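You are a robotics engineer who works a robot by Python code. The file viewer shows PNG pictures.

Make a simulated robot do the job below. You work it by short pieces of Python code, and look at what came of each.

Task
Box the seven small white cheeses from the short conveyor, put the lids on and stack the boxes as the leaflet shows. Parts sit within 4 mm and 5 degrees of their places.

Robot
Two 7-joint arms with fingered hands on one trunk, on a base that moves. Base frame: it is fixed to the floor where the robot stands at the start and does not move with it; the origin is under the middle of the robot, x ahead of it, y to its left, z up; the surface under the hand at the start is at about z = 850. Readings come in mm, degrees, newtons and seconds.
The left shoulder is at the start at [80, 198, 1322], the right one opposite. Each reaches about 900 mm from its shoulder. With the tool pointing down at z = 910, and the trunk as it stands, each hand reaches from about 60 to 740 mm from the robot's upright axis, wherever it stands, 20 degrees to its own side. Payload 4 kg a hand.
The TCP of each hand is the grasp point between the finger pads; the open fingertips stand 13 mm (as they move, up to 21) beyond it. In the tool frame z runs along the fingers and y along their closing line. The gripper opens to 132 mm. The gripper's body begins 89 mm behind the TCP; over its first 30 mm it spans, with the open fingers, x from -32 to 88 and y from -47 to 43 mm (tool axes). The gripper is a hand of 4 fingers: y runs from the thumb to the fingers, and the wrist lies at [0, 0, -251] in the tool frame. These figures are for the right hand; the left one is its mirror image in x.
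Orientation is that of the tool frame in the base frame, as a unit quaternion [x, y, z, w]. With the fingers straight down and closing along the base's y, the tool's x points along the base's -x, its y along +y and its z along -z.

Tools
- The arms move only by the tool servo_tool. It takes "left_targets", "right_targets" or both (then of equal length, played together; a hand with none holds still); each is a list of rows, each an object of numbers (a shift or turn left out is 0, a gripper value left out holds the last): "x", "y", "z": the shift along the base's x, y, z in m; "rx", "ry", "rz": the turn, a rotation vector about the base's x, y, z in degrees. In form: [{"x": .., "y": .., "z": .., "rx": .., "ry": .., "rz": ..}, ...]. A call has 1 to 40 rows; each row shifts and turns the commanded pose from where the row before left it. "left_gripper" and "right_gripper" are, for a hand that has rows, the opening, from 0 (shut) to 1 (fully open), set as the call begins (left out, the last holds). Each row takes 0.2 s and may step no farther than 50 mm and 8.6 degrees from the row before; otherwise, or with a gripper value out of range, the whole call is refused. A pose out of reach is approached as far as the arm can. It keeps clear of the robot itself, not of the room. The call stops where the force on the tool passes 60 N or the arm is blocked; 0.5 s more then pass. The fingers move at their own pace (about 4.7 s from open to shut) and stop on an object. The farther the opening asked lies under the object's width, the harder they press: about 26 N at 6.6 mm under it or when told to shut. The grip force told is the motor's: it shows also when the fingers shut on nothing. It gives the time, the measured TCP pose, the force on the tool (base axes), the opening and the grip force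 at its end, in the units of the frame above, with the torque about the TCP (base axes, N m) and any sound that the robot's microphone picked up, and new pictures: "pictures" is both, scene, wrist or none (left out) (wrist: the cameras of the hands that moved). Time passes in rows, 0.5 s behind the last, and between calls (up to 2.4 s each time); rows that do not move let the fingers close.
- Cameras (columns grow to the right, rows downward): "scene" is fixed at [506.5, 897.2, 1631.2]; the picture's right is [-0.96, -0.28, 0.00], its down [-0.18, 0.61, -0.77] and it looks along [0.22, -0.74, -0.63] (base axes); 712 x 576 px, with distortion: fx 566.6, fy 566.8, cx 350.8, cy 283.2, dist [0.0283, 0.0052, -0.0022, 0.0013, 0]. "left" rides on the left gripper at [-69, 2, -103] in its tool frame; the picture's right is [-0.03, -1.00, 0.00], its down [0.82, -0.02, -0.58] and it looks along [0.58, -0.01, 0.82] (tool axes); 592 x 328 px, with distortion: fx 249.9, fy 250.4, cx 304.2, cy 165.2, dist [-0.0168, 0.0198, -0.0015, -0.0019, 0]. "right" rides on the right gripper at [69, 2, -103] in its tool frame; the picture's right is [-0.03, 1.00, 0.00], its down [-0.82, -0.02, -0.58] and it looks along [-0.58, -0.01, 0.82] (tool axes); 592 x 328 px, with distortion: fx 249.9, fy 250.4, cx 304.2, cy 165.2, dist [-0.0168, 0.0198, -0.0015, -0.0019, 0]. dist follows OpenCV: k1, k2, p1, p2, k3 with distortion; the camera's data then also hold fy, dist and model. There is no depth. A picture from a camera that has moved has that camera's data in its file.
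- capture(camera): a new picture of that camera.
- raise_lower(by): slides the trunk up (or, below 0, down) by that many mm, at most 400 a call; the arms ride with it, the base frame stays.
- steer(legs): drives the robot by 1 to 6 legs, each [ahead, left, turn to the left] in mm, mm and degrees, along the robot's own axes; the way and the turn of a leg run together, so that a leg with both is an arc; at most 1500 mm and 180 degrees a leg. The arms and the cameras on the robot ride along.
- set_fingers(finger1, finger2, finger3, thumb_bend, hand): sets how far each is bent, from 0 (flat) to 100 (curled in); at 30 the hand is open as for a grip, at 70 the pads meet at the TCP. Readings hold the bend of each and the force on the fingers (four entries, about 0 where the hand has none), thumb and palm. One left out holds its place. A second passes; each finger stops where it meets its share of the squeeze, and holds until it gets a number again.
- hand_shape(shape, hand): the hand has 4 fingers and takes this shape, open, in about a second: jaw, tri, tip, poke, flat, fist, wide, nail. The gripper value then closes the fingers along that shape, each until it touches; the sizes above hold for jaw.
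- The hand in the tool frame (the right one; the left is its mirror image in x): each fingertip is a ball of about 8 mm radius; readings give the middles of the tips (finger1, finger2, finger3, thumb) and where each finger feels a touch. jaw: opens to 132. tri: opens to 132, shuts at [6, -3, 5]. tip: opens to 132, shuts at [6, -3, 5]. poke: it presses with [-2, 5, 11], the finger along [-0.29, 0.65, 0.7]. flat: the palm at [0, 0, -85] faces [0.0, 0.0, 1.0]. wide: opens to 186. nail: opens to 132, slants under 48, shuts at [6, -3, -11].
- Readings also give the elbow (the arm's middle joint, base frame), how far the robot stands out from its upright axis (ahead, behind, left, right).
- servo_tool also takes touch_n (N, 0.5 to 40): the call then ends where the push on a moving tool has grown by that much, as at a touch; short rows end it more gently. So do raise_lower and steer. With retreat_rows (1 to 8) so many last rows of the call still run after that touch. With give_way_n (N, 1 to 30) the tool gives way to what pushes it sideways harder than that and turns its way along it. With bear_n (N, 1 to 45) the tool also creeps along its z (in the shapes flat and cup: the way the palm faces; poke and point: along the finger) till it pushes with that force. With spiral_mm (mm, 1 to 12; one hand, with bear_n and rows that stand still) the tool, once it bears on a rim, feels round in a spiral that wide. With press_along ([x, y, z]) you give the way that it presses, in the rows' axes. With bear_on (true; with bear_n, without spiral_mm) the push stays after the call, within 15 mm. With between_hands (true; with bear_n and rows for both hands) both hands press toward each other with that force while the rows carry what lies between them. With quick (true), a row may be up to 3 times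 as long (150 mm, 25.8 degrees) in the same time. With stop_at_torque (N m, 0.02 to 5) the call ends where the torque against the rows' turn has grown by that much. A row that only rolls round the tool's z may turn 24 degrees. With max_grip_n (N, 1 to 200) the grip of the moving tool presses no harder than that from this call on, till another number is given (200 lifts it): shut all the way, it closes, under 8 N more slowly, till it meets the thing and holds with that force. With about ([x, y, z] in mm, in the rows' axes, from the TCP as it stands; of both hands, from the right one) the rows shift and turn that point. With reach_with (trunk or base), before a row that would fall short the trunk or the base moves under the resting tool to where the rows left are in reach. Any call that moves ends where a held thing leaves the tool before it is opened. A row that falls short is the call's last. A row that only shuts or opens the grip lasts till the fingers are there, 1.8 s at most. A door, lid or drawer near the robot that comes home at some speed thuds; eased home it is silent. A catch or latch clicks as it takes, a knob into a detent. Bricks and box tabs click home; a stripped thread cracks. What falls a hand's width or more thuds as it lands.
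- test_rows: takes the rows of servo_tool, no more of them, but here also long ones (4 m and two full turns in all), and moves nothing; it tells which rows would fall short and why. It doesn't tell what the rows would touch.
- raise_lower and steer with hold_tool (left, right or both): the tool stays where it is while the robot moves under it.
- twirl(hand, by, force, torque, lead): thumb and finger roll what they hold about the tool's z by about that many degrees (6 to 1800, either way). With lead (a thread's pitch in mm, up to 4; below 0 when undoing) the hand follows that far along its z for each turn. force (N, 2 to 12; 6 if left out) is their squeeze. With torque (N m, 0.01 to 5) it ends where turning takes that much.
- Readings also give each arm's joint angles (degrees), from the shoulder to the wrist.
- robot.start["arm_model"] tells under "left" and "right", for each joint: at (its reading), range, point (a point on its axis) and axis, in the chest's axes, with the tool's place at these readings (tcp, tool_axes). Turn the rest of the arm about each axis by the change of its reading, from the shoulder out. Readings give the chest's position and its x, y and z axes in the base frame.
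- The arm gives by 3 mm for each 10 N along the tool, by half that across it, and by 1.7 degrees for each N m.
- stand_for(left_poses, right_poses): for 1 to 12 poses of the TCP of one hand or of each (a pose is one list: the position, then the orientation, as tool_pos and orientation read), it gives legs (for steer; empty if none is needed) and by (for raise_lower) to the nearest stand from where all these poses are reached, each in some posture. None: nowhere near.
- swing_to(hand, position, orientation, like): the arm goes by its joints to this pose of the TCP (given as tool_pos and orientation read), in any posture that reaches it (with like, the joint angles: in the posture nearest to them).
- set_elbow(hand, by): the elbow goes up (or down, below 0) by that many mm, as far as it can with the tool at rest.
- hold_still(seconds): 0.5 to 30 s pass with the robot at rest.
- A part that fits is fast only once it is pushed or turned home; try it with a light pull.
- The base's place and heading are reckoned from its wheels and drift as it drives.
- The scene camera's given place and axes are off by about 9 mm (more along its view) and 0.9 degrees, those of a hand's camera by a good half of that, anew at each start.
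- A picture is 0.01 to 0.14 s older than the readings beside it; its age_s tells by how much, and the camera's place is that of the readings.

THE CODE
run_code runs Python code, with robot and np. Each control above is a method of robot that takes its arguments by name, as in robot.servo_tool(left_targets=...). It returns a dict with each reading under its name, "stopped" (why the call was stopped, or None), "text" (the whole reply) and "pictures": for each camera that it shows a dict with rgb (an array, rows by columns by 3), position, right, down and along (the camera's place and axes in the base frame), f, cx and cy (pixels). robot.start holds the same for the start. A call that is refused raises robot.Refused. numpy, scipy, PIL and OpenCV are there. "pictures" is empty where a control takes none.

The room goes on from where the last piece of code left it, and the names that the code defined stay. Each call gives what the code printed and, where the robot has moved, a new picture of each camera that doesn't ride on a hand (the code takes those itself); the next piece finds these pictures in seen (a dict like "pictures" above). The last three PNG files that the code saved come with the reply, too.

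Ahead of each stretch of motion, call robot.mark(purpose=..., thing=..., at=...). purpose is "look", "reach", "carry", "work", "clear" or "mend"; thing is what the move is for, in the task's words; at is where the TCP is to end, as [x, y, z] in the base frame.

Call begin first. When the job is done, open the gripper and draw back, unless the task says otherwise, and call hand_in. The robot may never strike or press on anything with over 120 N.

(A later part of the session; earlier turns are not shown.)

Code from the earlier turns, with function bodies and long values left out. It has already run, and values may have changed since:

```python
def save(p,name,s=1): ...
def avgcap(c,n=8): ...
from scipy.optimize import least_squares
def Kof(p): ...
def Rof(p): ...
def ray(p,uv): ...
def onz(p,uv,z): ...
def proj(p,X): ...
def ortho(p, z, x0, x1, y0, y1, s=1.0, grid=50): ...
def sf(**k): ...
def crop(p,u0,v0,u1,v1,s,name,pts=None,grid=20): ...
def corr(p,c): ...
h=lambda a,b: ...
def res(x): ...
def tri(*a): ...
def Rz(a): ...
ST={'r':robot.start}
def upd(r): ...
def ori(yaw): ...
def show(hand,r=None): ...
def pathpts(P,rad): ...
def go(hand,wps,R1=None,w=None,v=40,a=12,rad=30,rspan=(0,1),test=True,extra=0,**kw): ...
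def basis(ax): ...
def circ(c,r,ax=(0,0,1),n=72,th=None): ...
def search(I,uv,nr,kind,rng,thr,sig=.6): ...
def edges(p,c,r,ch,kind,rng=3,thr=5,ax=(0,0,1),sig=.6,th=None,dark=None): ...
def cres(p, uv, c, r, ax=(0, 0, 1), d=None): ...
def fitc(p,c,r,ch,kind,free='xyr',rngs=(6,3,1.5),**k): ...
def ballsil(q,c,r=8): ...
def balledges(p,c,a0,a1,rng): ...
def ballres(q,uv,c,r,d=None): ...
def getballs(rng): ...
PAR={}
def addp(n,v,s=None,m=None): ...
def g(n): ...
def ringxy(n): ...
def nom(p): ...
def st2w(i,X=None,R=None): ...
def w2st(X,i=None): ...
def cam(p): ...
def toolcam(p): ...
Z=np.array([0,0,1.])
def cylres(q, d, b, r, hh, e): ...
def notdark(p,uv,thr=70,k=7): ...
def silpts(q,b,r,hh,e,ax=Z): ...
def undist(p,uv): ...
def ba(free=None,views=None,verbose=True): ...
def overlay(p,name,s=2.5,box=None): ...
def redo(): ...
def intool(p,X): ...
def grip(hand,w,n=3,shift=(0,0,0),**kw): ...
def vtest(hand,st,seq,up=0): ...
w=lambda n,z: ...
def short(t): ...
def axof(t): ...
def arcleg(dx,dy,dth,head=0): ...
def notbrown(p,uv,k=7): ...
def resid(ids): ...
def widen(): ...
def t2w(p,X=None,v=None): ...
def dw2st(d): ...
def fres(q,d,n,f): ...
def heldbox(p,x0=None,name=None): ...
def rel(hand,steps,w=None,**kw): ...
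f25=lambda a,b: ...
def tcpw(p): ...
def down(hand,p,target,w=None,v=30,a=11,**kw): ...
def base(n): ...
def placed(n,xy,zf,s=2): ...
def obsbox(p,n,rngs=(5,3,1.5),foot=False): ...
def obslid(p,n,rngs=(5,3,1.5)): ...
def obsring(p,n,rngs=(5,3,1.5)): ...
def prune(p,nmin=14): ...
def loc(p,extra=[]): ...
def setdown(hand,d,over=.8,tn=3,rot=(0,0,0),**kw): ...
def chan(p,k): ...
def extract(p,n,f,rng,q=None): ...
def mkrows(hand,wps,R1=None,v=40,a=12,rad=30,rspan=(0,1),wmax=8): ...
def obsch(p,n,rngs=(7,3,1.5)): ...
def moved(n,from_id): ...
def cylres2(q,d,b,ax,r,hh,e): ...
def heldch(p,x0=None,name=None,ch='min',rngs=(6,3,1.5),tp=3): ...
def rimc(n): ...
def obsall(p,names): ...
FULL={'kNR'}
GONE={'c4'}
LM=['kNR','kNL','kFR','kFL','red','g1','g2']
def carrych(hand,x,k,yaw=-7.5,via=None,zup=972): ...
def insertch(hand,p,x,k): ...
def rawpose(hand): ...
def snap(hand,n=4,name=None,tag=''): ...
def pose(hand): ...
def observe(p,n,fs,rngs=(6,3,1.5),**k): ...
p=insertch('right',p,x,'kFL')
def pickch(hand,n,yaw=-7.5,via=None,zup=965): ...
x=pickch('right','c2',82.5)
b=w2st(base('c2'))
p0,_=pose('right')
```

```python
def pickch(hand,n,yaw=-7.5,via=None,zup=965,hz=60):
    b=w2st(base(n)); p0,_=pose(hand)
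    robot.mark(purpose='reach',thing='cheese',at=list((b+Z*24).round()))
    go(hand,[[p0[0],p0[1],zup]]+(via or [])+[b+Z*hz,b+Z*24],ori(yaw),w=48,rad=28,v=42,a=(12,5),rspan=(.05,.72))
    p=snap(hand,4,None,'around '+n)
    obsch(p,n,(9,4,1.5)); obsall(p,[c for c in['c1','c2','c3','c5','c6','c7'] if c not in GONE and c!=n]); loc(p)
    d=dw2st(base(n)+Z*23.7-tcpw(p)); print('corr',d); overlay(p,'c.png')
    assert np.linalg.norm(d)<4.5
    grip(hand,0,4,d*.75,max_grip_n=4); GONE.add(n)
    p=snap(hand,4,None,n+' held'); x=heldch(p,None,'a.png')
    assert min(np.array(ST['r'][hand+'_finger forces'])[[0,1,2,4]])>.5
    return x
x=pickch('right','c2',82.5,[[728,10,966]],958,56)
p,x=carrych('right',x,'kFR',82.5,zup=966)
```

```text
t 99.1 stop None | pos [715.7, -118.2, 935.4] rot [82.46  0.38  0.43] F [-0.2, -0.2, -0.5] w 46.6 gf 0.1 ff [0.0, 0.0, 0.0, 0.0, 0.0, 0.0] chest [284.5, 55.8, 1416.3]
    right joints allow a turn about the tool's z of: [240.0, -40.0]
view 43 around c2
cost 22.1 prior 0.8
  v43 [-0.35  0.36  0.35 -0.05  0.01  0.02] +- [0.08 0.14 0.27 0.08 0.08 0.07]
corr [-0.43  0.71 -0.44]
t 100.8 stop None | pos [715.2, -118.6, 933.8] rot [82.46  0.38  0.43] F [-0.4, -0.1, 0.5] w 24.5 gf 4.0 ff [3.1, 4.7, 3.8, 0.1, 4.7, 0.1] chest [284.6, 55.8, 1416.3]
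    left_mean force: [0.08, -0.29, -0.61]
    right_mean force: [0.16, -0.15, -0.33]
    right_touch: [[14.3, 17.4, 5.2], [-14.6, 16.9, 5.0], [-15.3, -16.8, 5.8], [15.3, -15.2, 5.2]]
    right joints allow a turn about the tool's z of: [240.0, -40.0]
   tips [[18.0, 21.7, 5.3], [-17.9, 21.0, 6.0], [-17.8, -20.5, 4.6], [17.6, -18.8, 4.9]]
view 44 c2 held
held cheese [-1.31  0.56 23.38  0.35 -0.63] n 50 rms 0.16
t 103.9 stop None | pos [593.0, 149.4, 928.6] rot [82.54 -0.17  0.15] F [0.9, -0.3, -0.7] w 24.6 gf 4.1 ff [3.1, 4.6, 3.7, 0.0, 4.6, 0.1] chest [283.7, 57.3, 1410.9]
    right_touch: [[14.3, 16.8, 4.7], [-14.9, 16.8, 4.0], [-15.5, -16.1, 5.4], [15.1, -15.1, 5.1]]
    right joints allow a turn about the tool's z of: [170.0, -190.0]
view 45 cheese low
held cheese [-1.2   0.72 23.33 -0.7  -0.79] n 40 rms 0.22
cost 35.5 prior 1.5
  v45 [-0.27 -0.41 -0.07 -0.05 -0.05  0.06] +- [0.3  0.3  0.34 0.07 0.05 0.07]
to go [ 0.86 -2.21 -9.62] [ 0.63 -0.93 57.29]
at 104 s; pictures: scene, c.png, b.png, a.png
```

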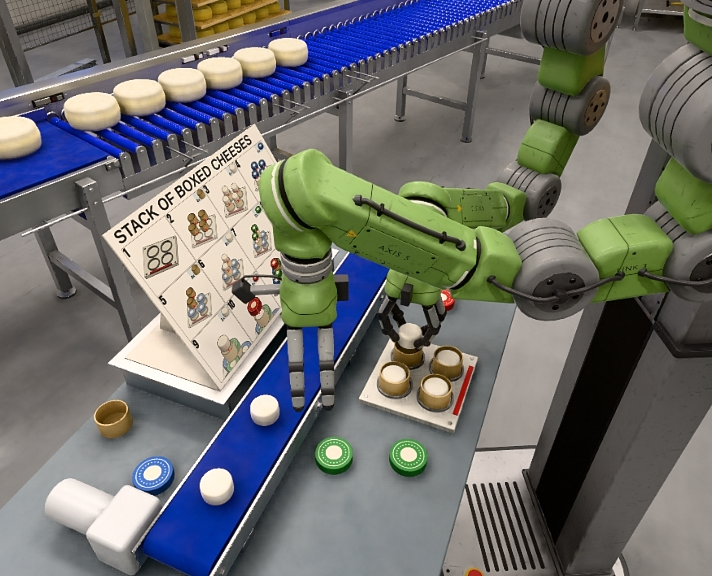

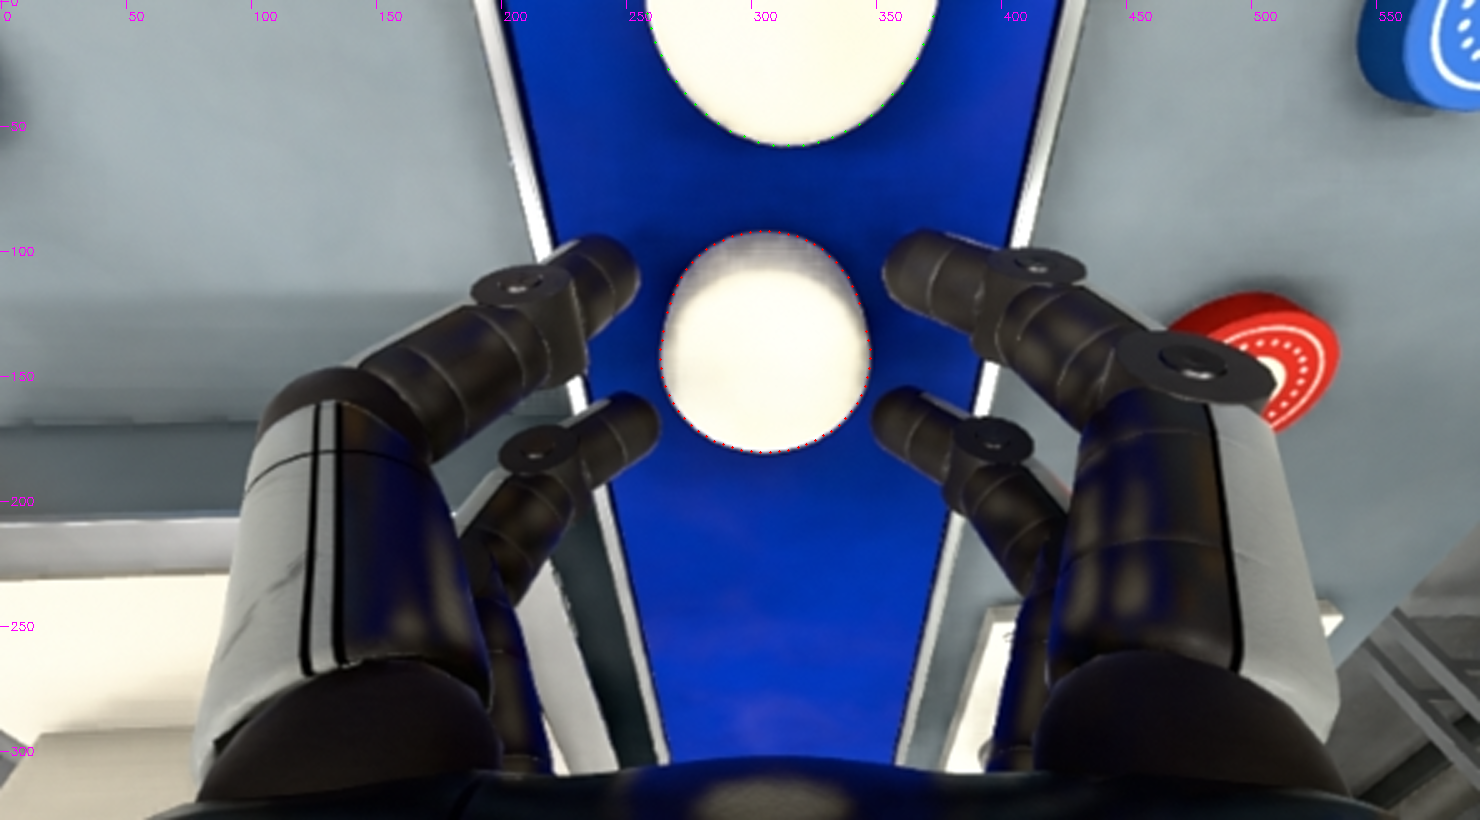

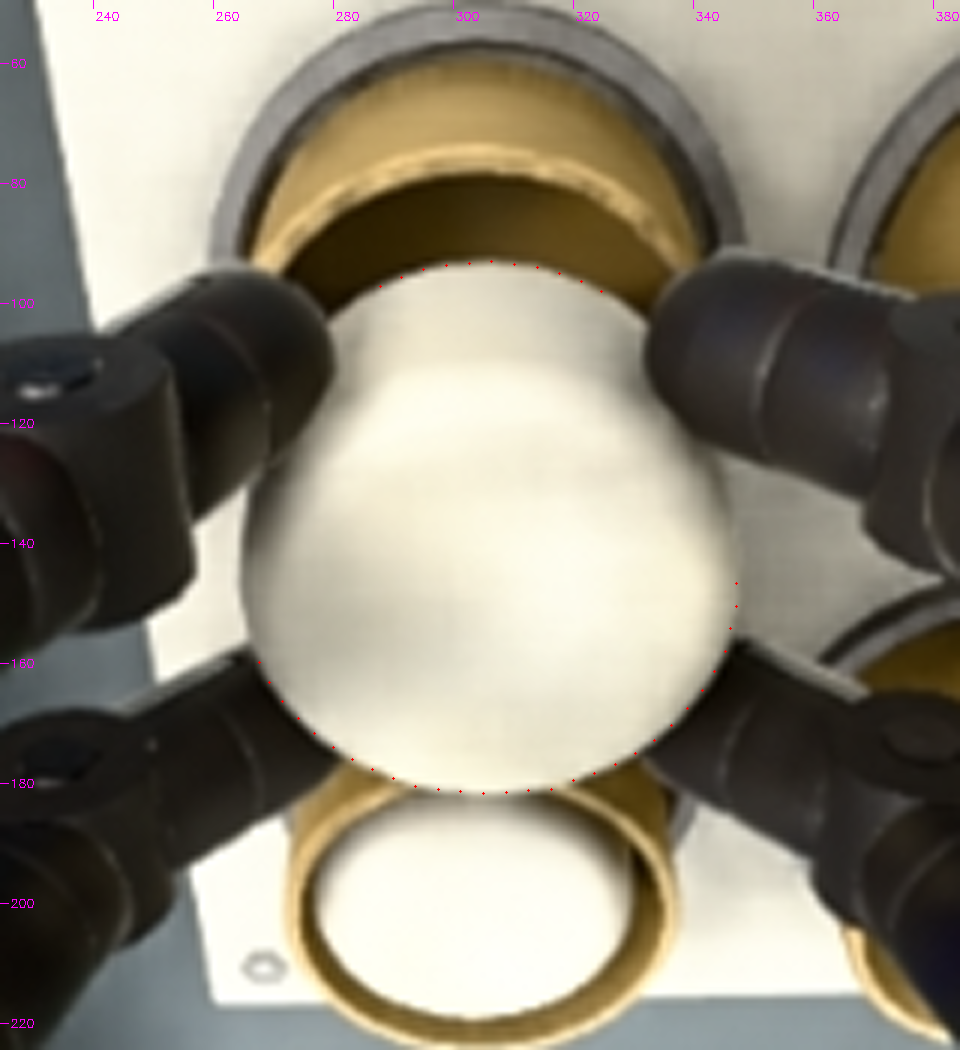

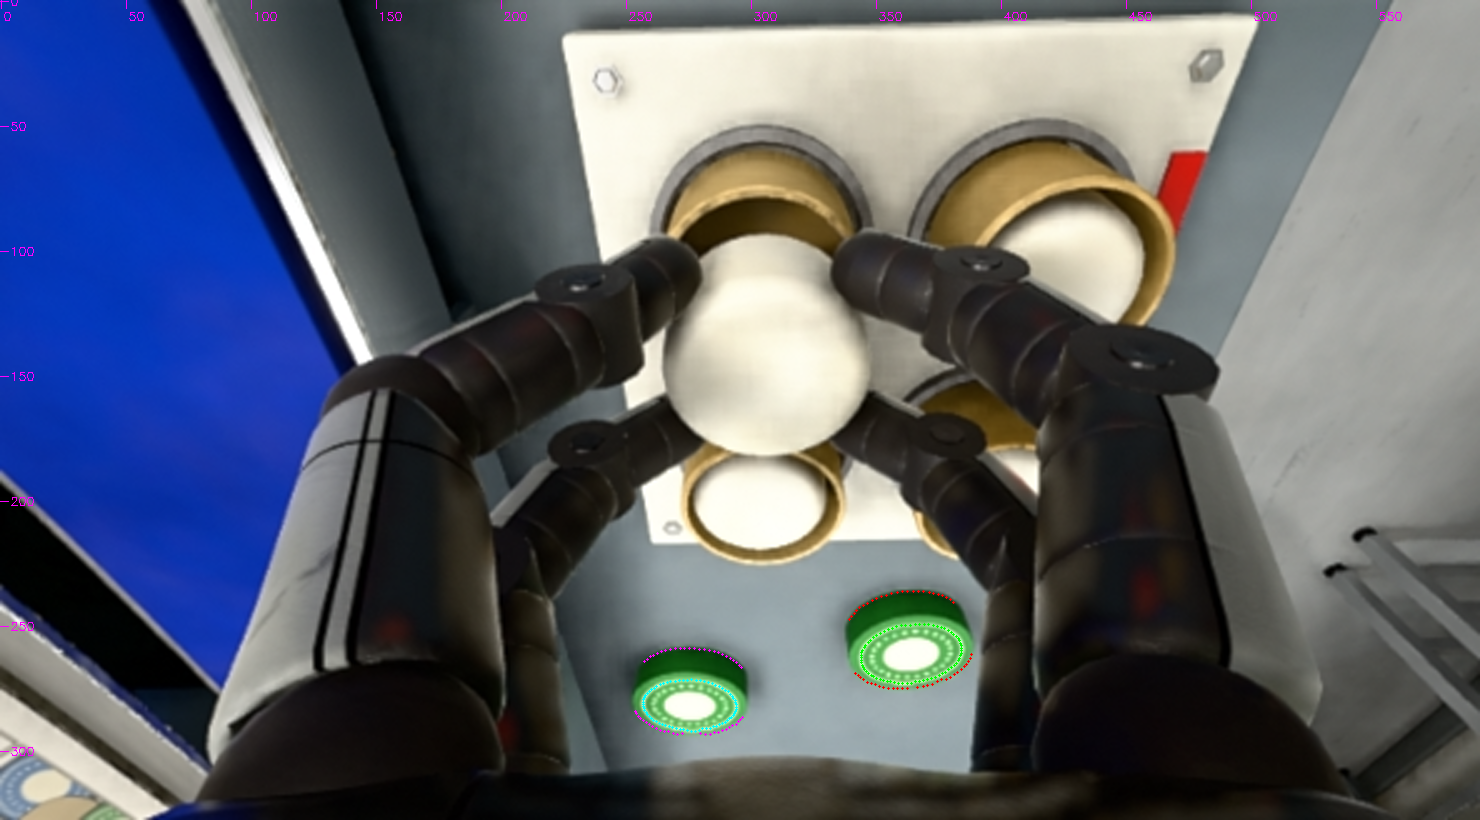

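```python
def obsall2(p,skip=[],first=None):
    obsall(p,[n for n in (first or LM) if n not in skip and n not in FULL]); prune(p); widen()
    if 'v%d'%p['id'] in PAR: ba(free=['v%d'%p['id']],views=[p['id']],verbose=False)
    for n in FULL:
        if n in LM and n not in skip:
            observe(p,n,['rimin'],(2,1.5))
    loc(p)
obsall2(p,['kFR']); observe(p,'kFR',['rimin'],(2,1.5)); loc(p); resid([p['id']]); print(rimc('kFR')-t2w(p,x[:3]))
def insertch(hand,p,x,k):
    d=dw2st(rimc(k)-t2w(p,x[:3])); assert np.hypot(*d[:2])<5
    setdown(hand,d*[.75,.75,1]-Z*(x[2]-14.3),over=0)
    p=snap(hand,4,None,'cheese in'); obsall2(p,[k])
    e=rimc(k)-t2w(p,x[:3]); print('in by',e); overlay(p,'a.png')
    assert e[2]>6 and np.hypot(*e[:2])<2.5
    robot.mark(purpose='clear',thing='cheese',at=list(pose(hand)[0].round()))
    rel(hand,[(0,0,0),(0,0,0)],w=46); FULL.add(k)
    p=snap(hand,4,None,'cheese released'); obsall2(p,[k]); old=base(k)
    moved(k,p['id']); obsbox(p,k,(2.5,1.5),foot=True); loc(p,[k]); print('box moved',base(k)-old); overlay(p,'c.png'); return p
p=insertch('right',p,x,'kFR')
ba(verbose=['right','st1','zt','zq','hb','hl','rlo','rl1','plate'])
for n in('FL','NL','FR','NR'): print(n,base('k'+n)-base('r'+n))
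```

```text
cost 35.2 prior 1.4
cost 42.5 prior 3.1
  v45 [ 0.03 -0.32  0.01 -0.07 -0.03  0.12] +- [0.09 0.09 0.15 0.03 0.04 0.03]
  no 45 kFR rimin 8
cost 42.5 prior 3.1
  v45 [ 0.03 -0.32  0.01 -0.07 -0.03  0.12] +- [0.09 0.09 0.15 0.03 0.04 0.03]
(45, 'g1', 'lout') 55 m -0.14 s 0.21
(45, 'g1', 'l1') 72 m -0.00 s 0.10
(45, 'g2', 'lout') 53 m -0.09 s 0.20
(45, 'g2', 'l1') 72 m 0.04 s 0.12
(45, 'kNR', 'rimin') 31 m 0.06 s 0.15
(45, 'kFL', 'rimin') 59 m -0.09 s 0.28
[ 0.58 -2.29 -9.7 ]
t 105.7 stop stopped in row 4 (right hand): the force on the tool changed by as much as was asked; the commanded pose now lies on the row's line, as far along as the tool got | pos [593.4, 148.1, 910.3] rot [82.54 -0.17  0.15] F [0.8, 0.8, 0.8] w 24.0 gf 4.0 ff [3.3, 4.6, 5.0, 0.0, 4.1, 0.1] chest [284.0, 57.6, 1410.9]
    right_touch: [[14.5, 16.6, 4.6], [-14.7, 16.9, 4.9], [-15.4, -15.5, 6.6], [14.5, -14.7, 6.4]]
    right joints allow a turn about the tool's z of: [170.0, -190.0]
    stopped in row 4 (right hand): the force on the tool changed by as much as was asked; the commanded pose now lies on the row's line, as far along as the tool got
view 46 cheese in
cost 32.7 prior 1.1
cost 42.3 prior 2.4
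  v46 [ 0.27  0.59 -0.32 -0.04  0.03  0.1 ] +- [0.08 0.1  0.13 0.03 0.04 0.03]
in by [-0.09 -1.79  8.28]
t 107.2 stop None | pos [593.2, 147.7, 910.3] rot [82.54 -0.17  0.15] F [-0.4, -0.1, 0.3] w 46.2 gf 0.0 ff [0.0, 0.0, 0.0, 0.1, 0.1, 0.1] chest [283.8, 57.3, 1410.9]
    left_mean force: [0.08, 0.15, -0.04]
    right_mean force: [0.17, -0.03, 0.52]
    right joints allow a turn about the tool's z of: [170.0, -190.0]
view 47 cheese released
cost 28.2 prior 0.7
cost 39.7 prior 2.2
  v47 [ 0.44  0.08 -0.46 -0.03  0.01  0.1 ] +- [0.08 0.09 0.13 0.03 0.04 0.03]
cost 42.4 prior 2.2
  v47 [ 0.43  0.1  -0.49 -0.03  0.01  0.1 ] +- [0.08 0.09 0.11 0.03 0.04 0.03]
  kFR [591.87 148.14] +- [0.11 0.09]
box moved [-0.2  -0.19  0.  ]
cost 877.3 prior 102.8
  right [-1.33  4.98 -4.36 -0.57  0.28  0.04] +- [0.16 0.25 0.52 0.02 0.03 0.04]
  zt [850.3] +- [0.53]
  hb [33.61] +- [0.12]
  hl [15.03] +- [0.07]
  rl1 [24.11] +- [0.02]
  rlo [29.26] +- [0.05]
  plate [559.79 189.55  -7.41] +- [0.43 0.38 0.09]
  st1 [-1.29 -0.22  0.34] +- [0.46 0.41 0.06]
  zq [862.22] +- [0.53]
FL [ 1.17 -0.03  0.24]
NL [0.41 1.03 0.24]
FR [0.06 0.15 0.24]
NR [-0.68 -0.11  0.24]
at 107 s; pictures: scene, a.png, c.png
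```

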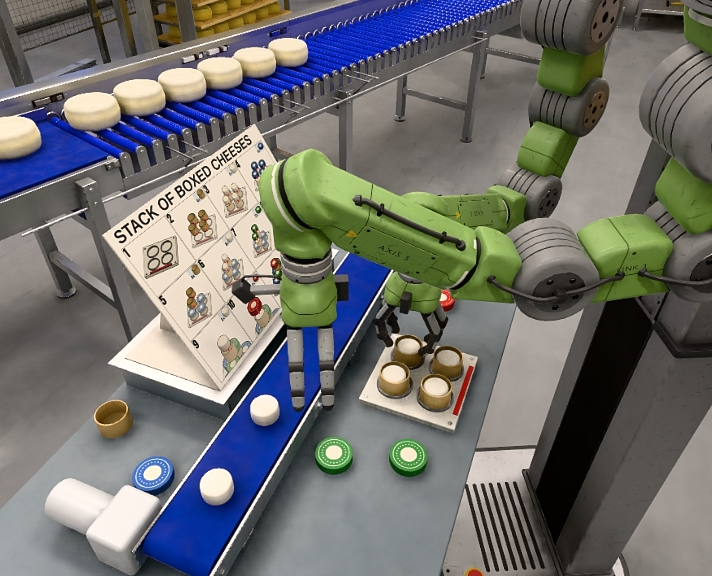

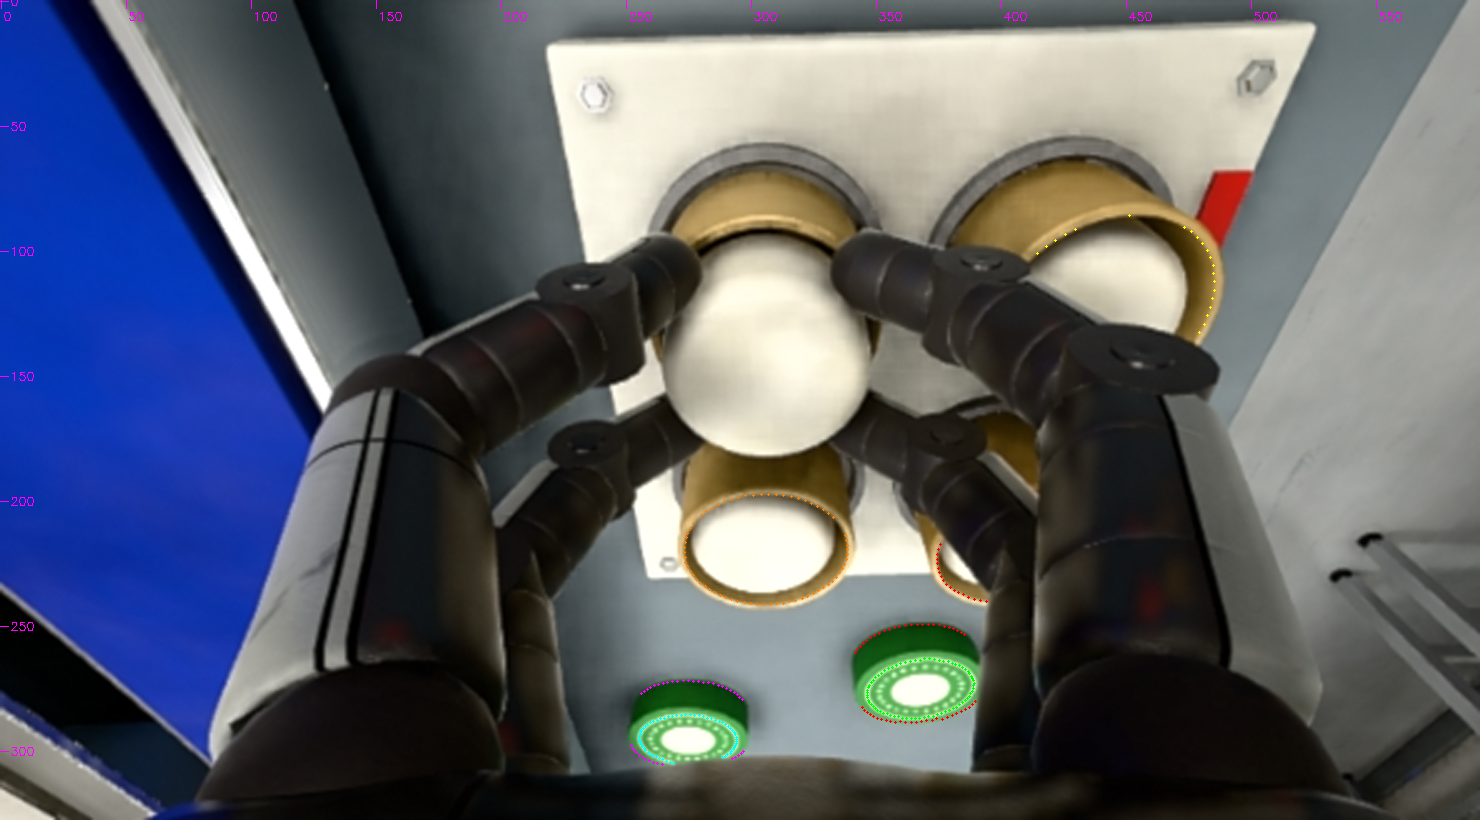

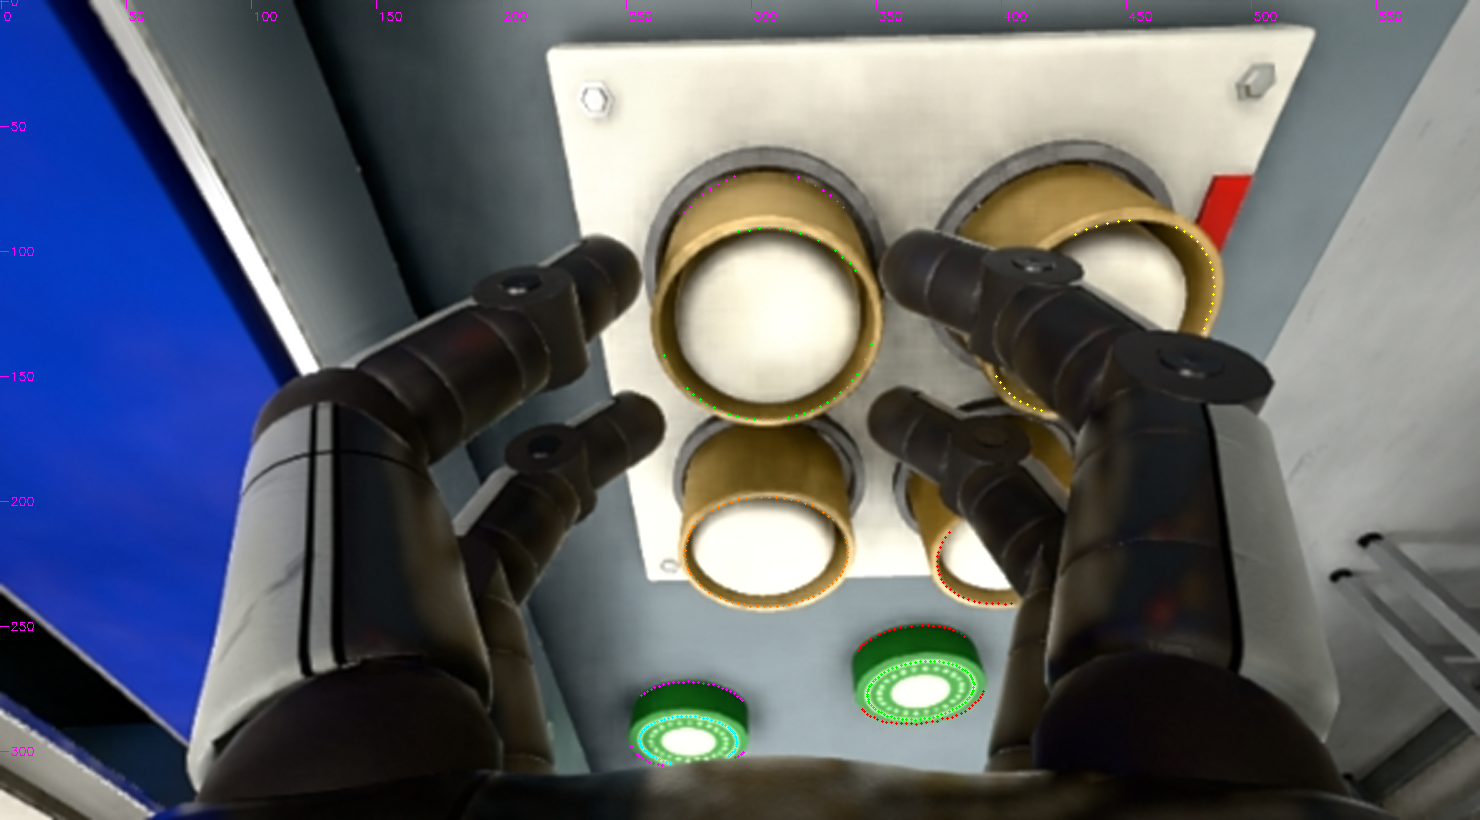

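```python
b=w2st(base('bl3')); p0,_=pose('right')
robot.mark(purpose='reach',thing='blue lid',at=list((b+Z*15).round()))
go('right',[[p0[0],p0[1],962],[735,-70,975],[840,-195,970],b+Z*90,b+Z*40],ori(-7.5),w=62,rad=45,v=45,a=(12,7),rspan=(.05,.75))
p=snap('right',4,None,'over bl3'); obslid(p,'bl3',(8,3,1.5)); loc(p); d=base('bl3')-tcpw(p); print(d)
assert np.hypot(*d[:2])<7
d=dw2st(base('bl3')+Z*15.3-tcpw(p))
rel('right',[(d[0]*.8,d[1]*.8,d[2]*.4),(0,0,d[2]*.33),(0,0,d[2]*.2),(0,0,d[2]*.07)])
p=snap('right',4,None,'around bl3'); obslid(p,'bl3',(8,3,1.5)); loc(p); d=base('bl3')-tcpw(p); print(d); overlay(p,'a.png')
def heldlid(p,x0=None,name=None,foot=True):
    q=toolcam(p); x=np.array([0,0,15,0,0.]) if x0 is None else np.array(x0,float); az=0 if p['hand']=='right' else 180
    for it,rng in enumerate((7,3,2,1.5)):
        ax=axof(x[3:]); b=x[:3]; t=b+ax*g('hl'); U=[]
        U.append((edges(q,t,g('rl0'),'min','fall',rng,15,ax=ax),g('hl'),g('rl0'),.5))
        if it>0:
            U.append((edges(q,t,g('rl1'),'min','ridge',rng,8,ax=ax,sig=1.4),g('hl'),g('rl1'),1))
        if it>1 and foot:
            U.append((edges(q,b,g('rlo'),'hue','fall',rng+1,3,ax=ax,th=az+np.arange(-40,41,4.)),0,g('rlo'),.5))
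        D=[(ray(q,u),z,r,w_) for u,z,r,w_ in U if len(u)>5]
        F=lambda x:np.concatenate([w_*cres(q,None,x[:3]+axof(x[3:])*z,r,axof(x[3:]),d) for d,z,r,w_ in D]+[x[3:]/(2 if it==0 else 50)])
        s=least_squares(F,x,loss='soft_l1',f_scale=.3); x=s.x
    print('held lid',x,'n',[len(u[0]) for u in U],'rms',np.std(s.fun).round(2))
    if name: crop(p,220,55,390,215,6,name,[u[0] for u in U])
    return x
_chan2=chan; LC={'c':2}
def chan(p,k):
    if k=='hue':
        I=p['rgb'].astype(float); c=LC['c']; return I[...,c]-np.delete(I,c,2).mean(2)
    return _chan2(p,k)
o=fitc(cam(p),base('bl3')+Z*g('hl'),13.3,'min','fall'); print(o[0],base('bl3')); PAR['rl0'][0]=o[0][3]
x=heldlid(p,None,'b.png'); heldlid(p,x,foot=False); print(intool(p,base('bl3')),t2w(p,v=axof(x[3:]))*57.3)
```

```text
t 112.1 stop None | pos [938.5, -207.7, 889.2] rot [-7.34  0.24 -0.1 ] F [0.6, 0.1, 0.5] w 61.7 gf 0.0 ff [0.1, 0.0, 0.0, 0.0, 0.0, 0.0] chest [286.8, 54.3, 1412.2]
    right joints allow a turn about the tool's z of: [120.0, -220.0]
view 48 over bl3
cost 22.1 prior 0.3
  v48 [ 0.11  0.07  0.35 -0.   -0.03 -0.  ] +- [0.07 0.05 0.14 0.08 0.08 0.08]
[ -0.64   0.5  -39.81]
t 113.2 stop None | pos [936.3, -206.6, 865.9] rot [-7.34  0.24 -0.1 ] F [0.1, 0.9, 0.5] w 61.7 gf 0.0 ff [0.0, 0.0, 0.0, 0.1, 0.1, 0.1] chest [286.7, 54.3, 1412.2]
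    right joints allow a turn about the tool's z of: [120.0, -230.0]
view 49 around bl3
cost 24.9 prior 0.8
  v49 [ 0.4   0.3   0.53  0.01 -0.04  0.  ] +- [0.07 0.03 0.11 0.08 0.08 0.08]
[  1.21  -0.05 -16.47]
[ 939.3  -204.49  865.32   13.08] [ 939.26 -204.49  850.3 ]
held lid [-1.11  0.14 16.24 -0.05  0.03] n [72, 72, 21] rms 0.1
held lid [-1.36  0.13 16.5  -0.05 -0.33] n [72, 72] rms 0.05
[-1.3   0.14 16.47] [ 0.36  0.02 57.3 ]
at 113 s; pictures: scene, a.png, b.png
```

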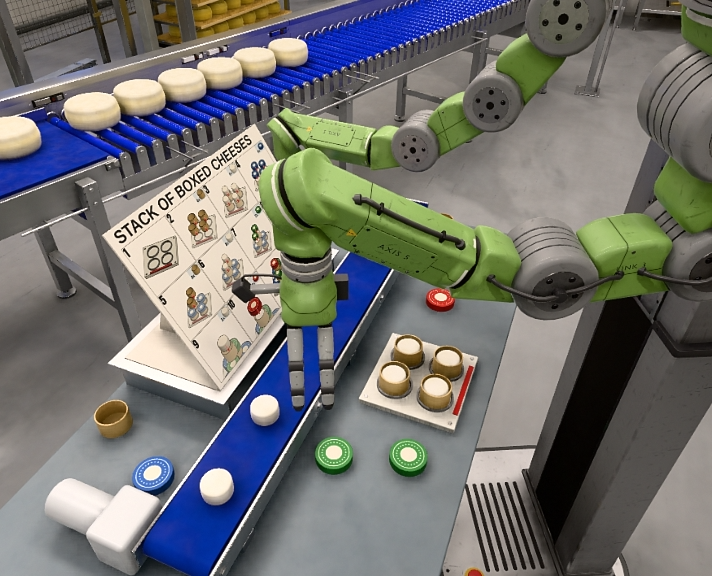

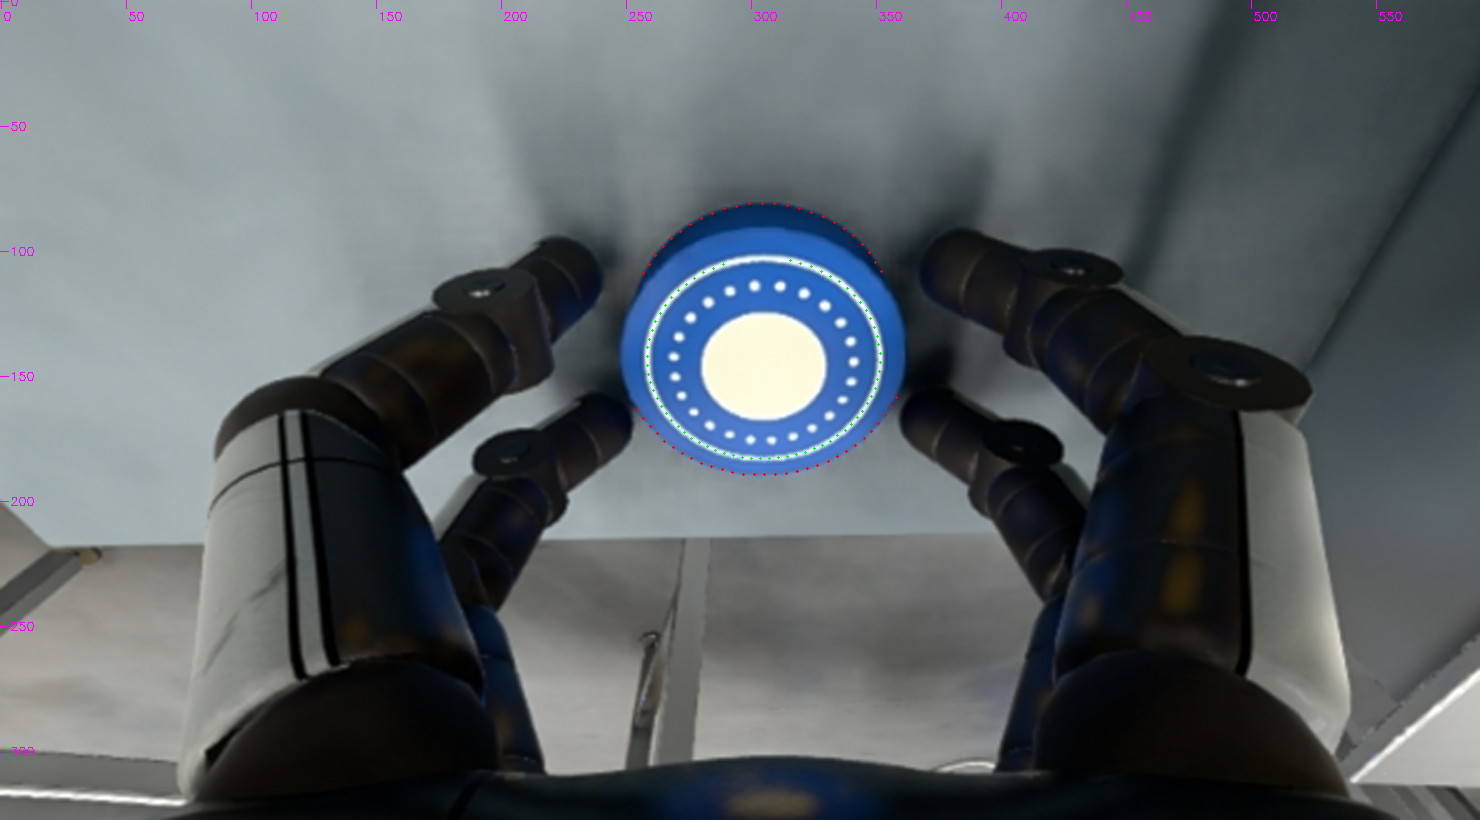

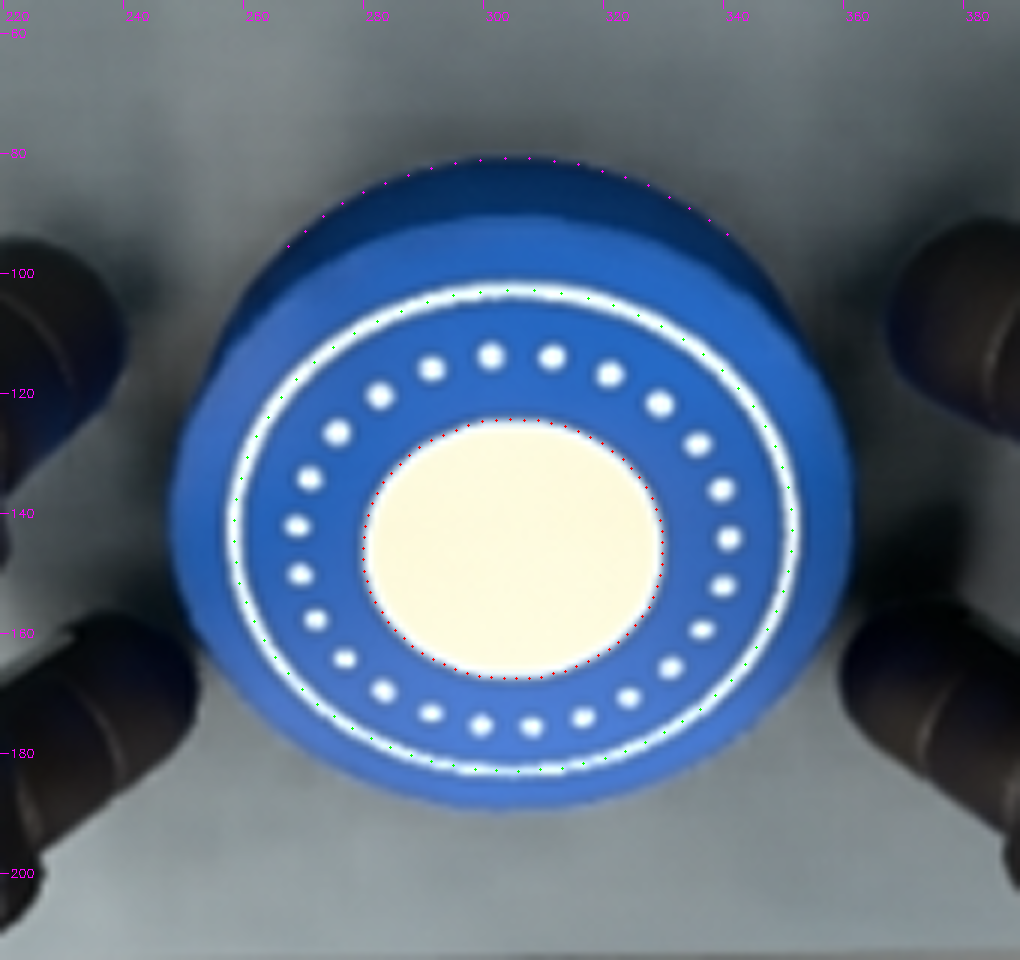

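```python
grip('right',0,4,(.8,0,-1.9),max_grip_n=3.5)
p=snap('right',4,None,'bl3 held'); x=heldlid(p,x,'b.png')
assert min(np.array(ST['r']['right_finger forces'])[[0,1,2,4]])>.4 and x[2]<16.5
def carrylid(hand,x,k,wps,yaw=-7.5,gap=7,rad=40,rspan=(0.1,.8)):
    T=w2st(rimc(k))+Z*gap-ori(yaw).apply(x[:3])
    robot.mark(purpose='carry',thing='lid',at=list((T-Z*(gap+13)).round()))
    go(hand,wps+[T+Z*50,T],ori(yaw),rad=rad,v=45,a=(11,6),extra=2,rspan=rspan)
    return lookLid(hand,x,k)
def lookLid(hand,x,k):
    p=snap(hand,4,None,'lid low'); x=heldlid(p,x,'b.png'); obsall2(p,[k]); resid([p['id']])
    print('to go',rimc(k)-t2w(p,x[:3]),t2w(p,v=axof(x[3:]))*57.3); overlay(p,'a.png'); return p,x
p0,_=pose('right')
p,x=carrylid('right',x,'kFR',[[p0[0],p0[1],945],[840,-195,980],[730,-60,980]])
```

```text
t 114.5 stop None | pos [938.2, -204.4, 864.6] rot [-7.34  0.13 -0.22] F [0.0, -0.1, 1.9] w 43.8 gf 3.6 ff [2.9, 3.3, 4.3, 0.1, 3.0, 0.0] chest [286.4, 54.4, 1412.2]
    left_mean force: [0.06, -0.29, 0.0]
    right_mean force: [0.18, -0.54, 2.92]
    right_touch: [[15.1, 25.4, 4.8], [-16.0, 26.6, 5.5], [-16.1, -28.3, 8.3], [14.9, -24.1, 4.6]]
    right joints allow a turn about the tool's z of: [120.0, -230.0]
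   tips [[18.4, 30.1, 4.9], [-18.4, 31.0, 4.6], [-17.9, -30.3, 4.0], [19.4, -29.8, 4.8]]
view 50 bl3 held
held lid [-1.06  0.18 15.01 -0.15  0.1 ] n [72, 72, 21] rms 0.1
t 119.6 stop None | pos [590.0, 146.9, 916.7] rot [-7.45  0.11  0.01] F [-0.2, -0.6, 0.9] w 44.3 gf 3.4 ff [2.7, 3.0, 2.7, 0.0, 2.8, 0.0] chest [284.7, 56.2, 1411.7]
    left_mean force: [0.4, -0.21, -0.26]
    right_mean force: [0.15, -0.12, 0.04]
    right_touch: [[14.9, 25.5, 5.6], [-15.3, 25.5, 5.3], [-15.2, -26.3, 4.4], [14.8, -24.0, 5.2]]
    right joints allow a turn about the tool's z of: [80.0, -290.0]
view 51 lid low
held lid [-1.04  0.17 14.44 -0.2  -0.3 ] n [72, 72, 21] rms 0.12
cost 15.6 prior 0.3
cost 20.0 prior 1.5
  v51 [ 0.35 -0.14  0.46  0.04  0.   -0.08] +- [0.07 0.12 0.11 0.05 0.07 0.03]
(51, 'red', 'lout') 36 m 0.14 s 0.18
(51, 'red', 'l1') 42 m -0.01 s 0.04
(51, 'g2', 'lout') 15 m 0.11 s 0.10
(51, 'kFL', 'rimin') 28 m 0.20 s 0.19
(51, 'kNL', 'rimin') 18 m 0.06 s 0.21
to go [ 1.09  1.18 -7.18] [-0.2  -0.13 57.3 ]
at 120 s; pictures: scene, b.png, a.png
```

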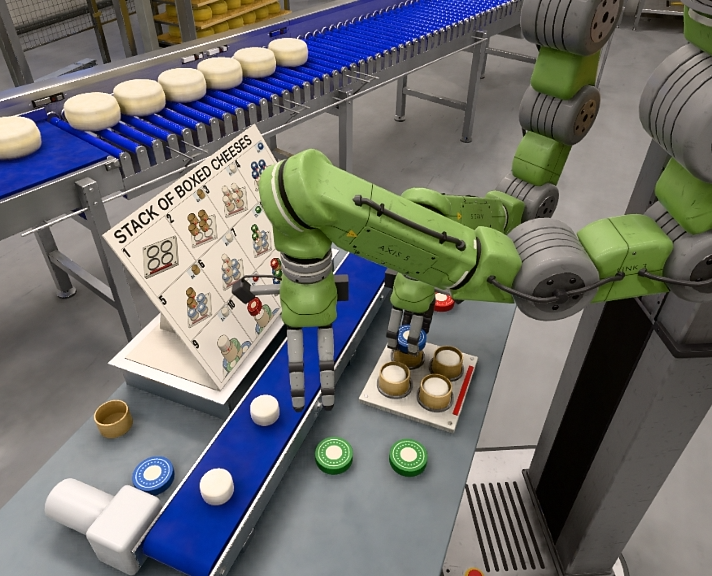

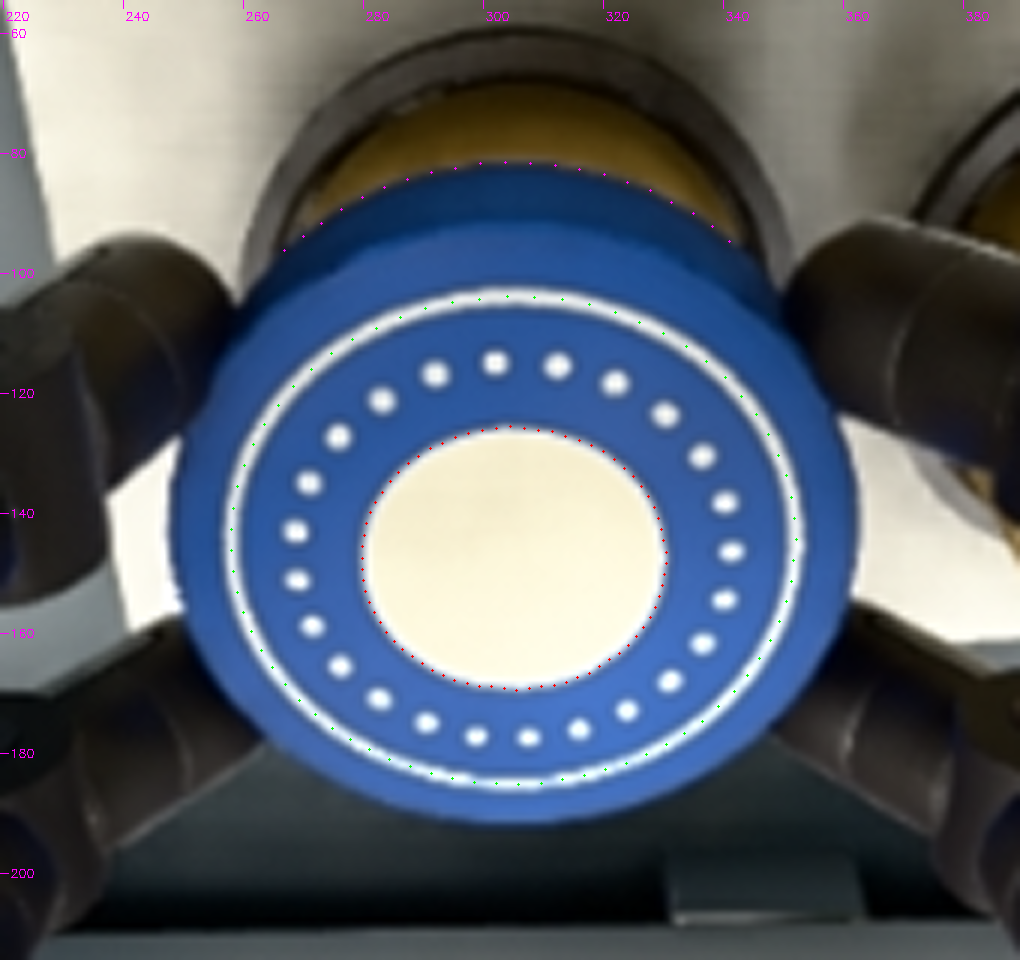

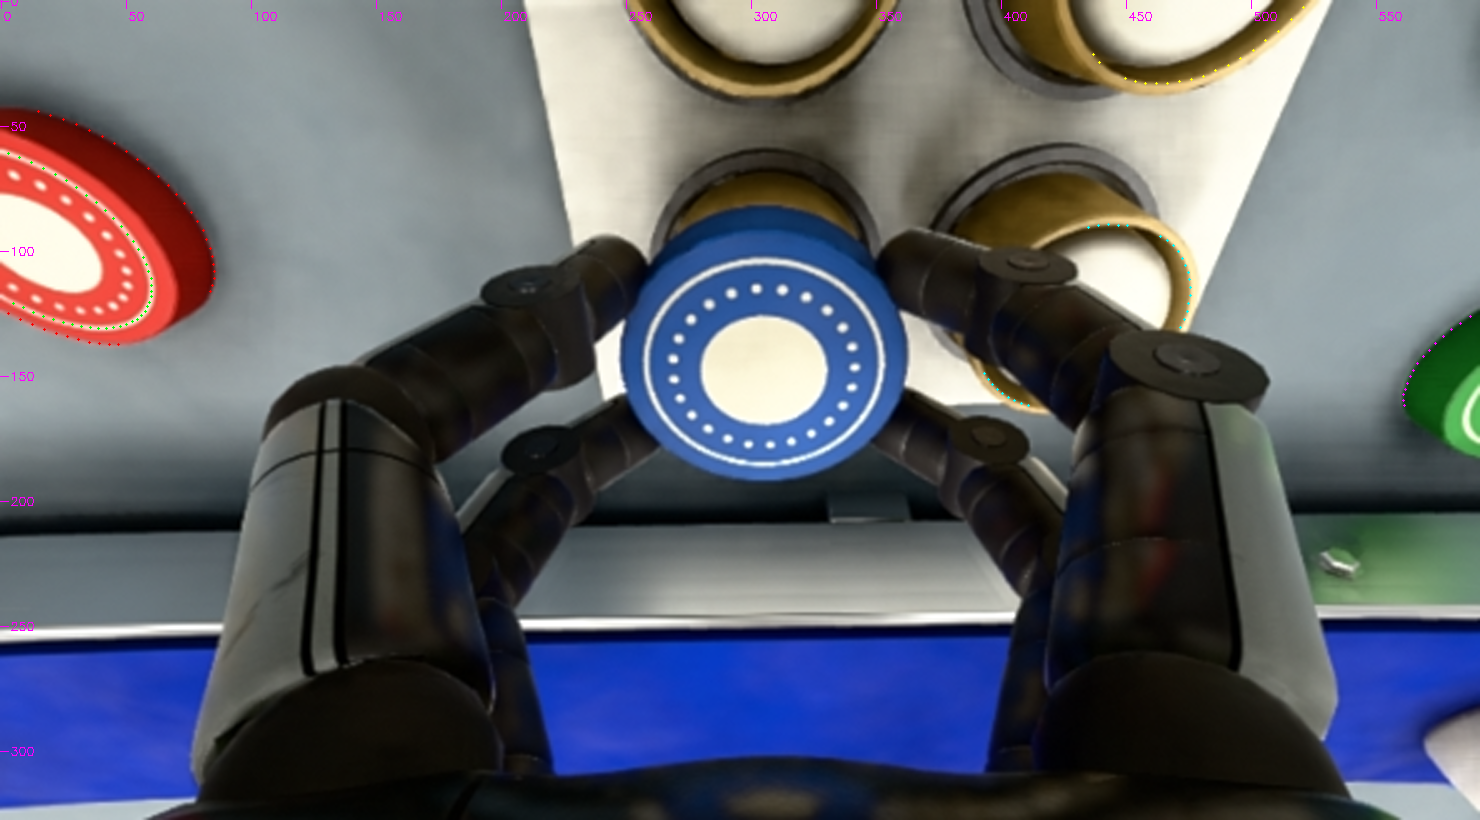

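```python
d=dw2st(rimc('kFR')-t2w(p,x[:3]))
rel('right',[(d[0],d[1],-3),(0,0,d[2]+3+2.2)])
p,x=lookLid('right',x,'kFR')
```

```text
t 120.4 stop None | pos [592.2, 148.0, 912.5] rot [-7.45  0.12 -0.11] F [1.4, 0.1, -0.4] w 44.3 gf 3.5 ff [2.8, 2.9, 2.7, 0.1, 2.8, 0.1] chest [284.7, 56.1, 1411.7]
    right_touch: [[14.9, 25.1, 5.2], [-14.7, 24.5, 5.3], [-15.2, -26.2, 4.5], [14.8, -24.1, 4.3]]
    right joints allow a turn about the tool's z of: [80.0, -280.0]
view 52 lid low
held lid [-1.02  0.17 14.42 -0.19 -0.28] n [72, 72, 21] rms 0.12
cost 15.1 prior 0.1
cost 26.2 prior 3.0
  v52 [ 0.13  0.37  0.36 -0.07 -0.02 -0.11] +- [0.06 0.08 0.11 0.04 0.07 0.03]
(52, 'red', 'lout') 33 m 0.16 s 0.20
(52, 'red', 'l1') 36 m -0.01 s 0.04
(52, 'kNR', 'rimin') 16 m 0.25 s 0.26
(52, 'kFL', 'rimin') 33 m 0.26 s 0.27
(52, 'kNL', 'rimin') 19 m 0.18 s 0.16
to go [-0.6   0.32 -2.1 ] [-0.05 -0.09 57.3 ]
at 120 s; pictures: scene, b.png, a.png
```

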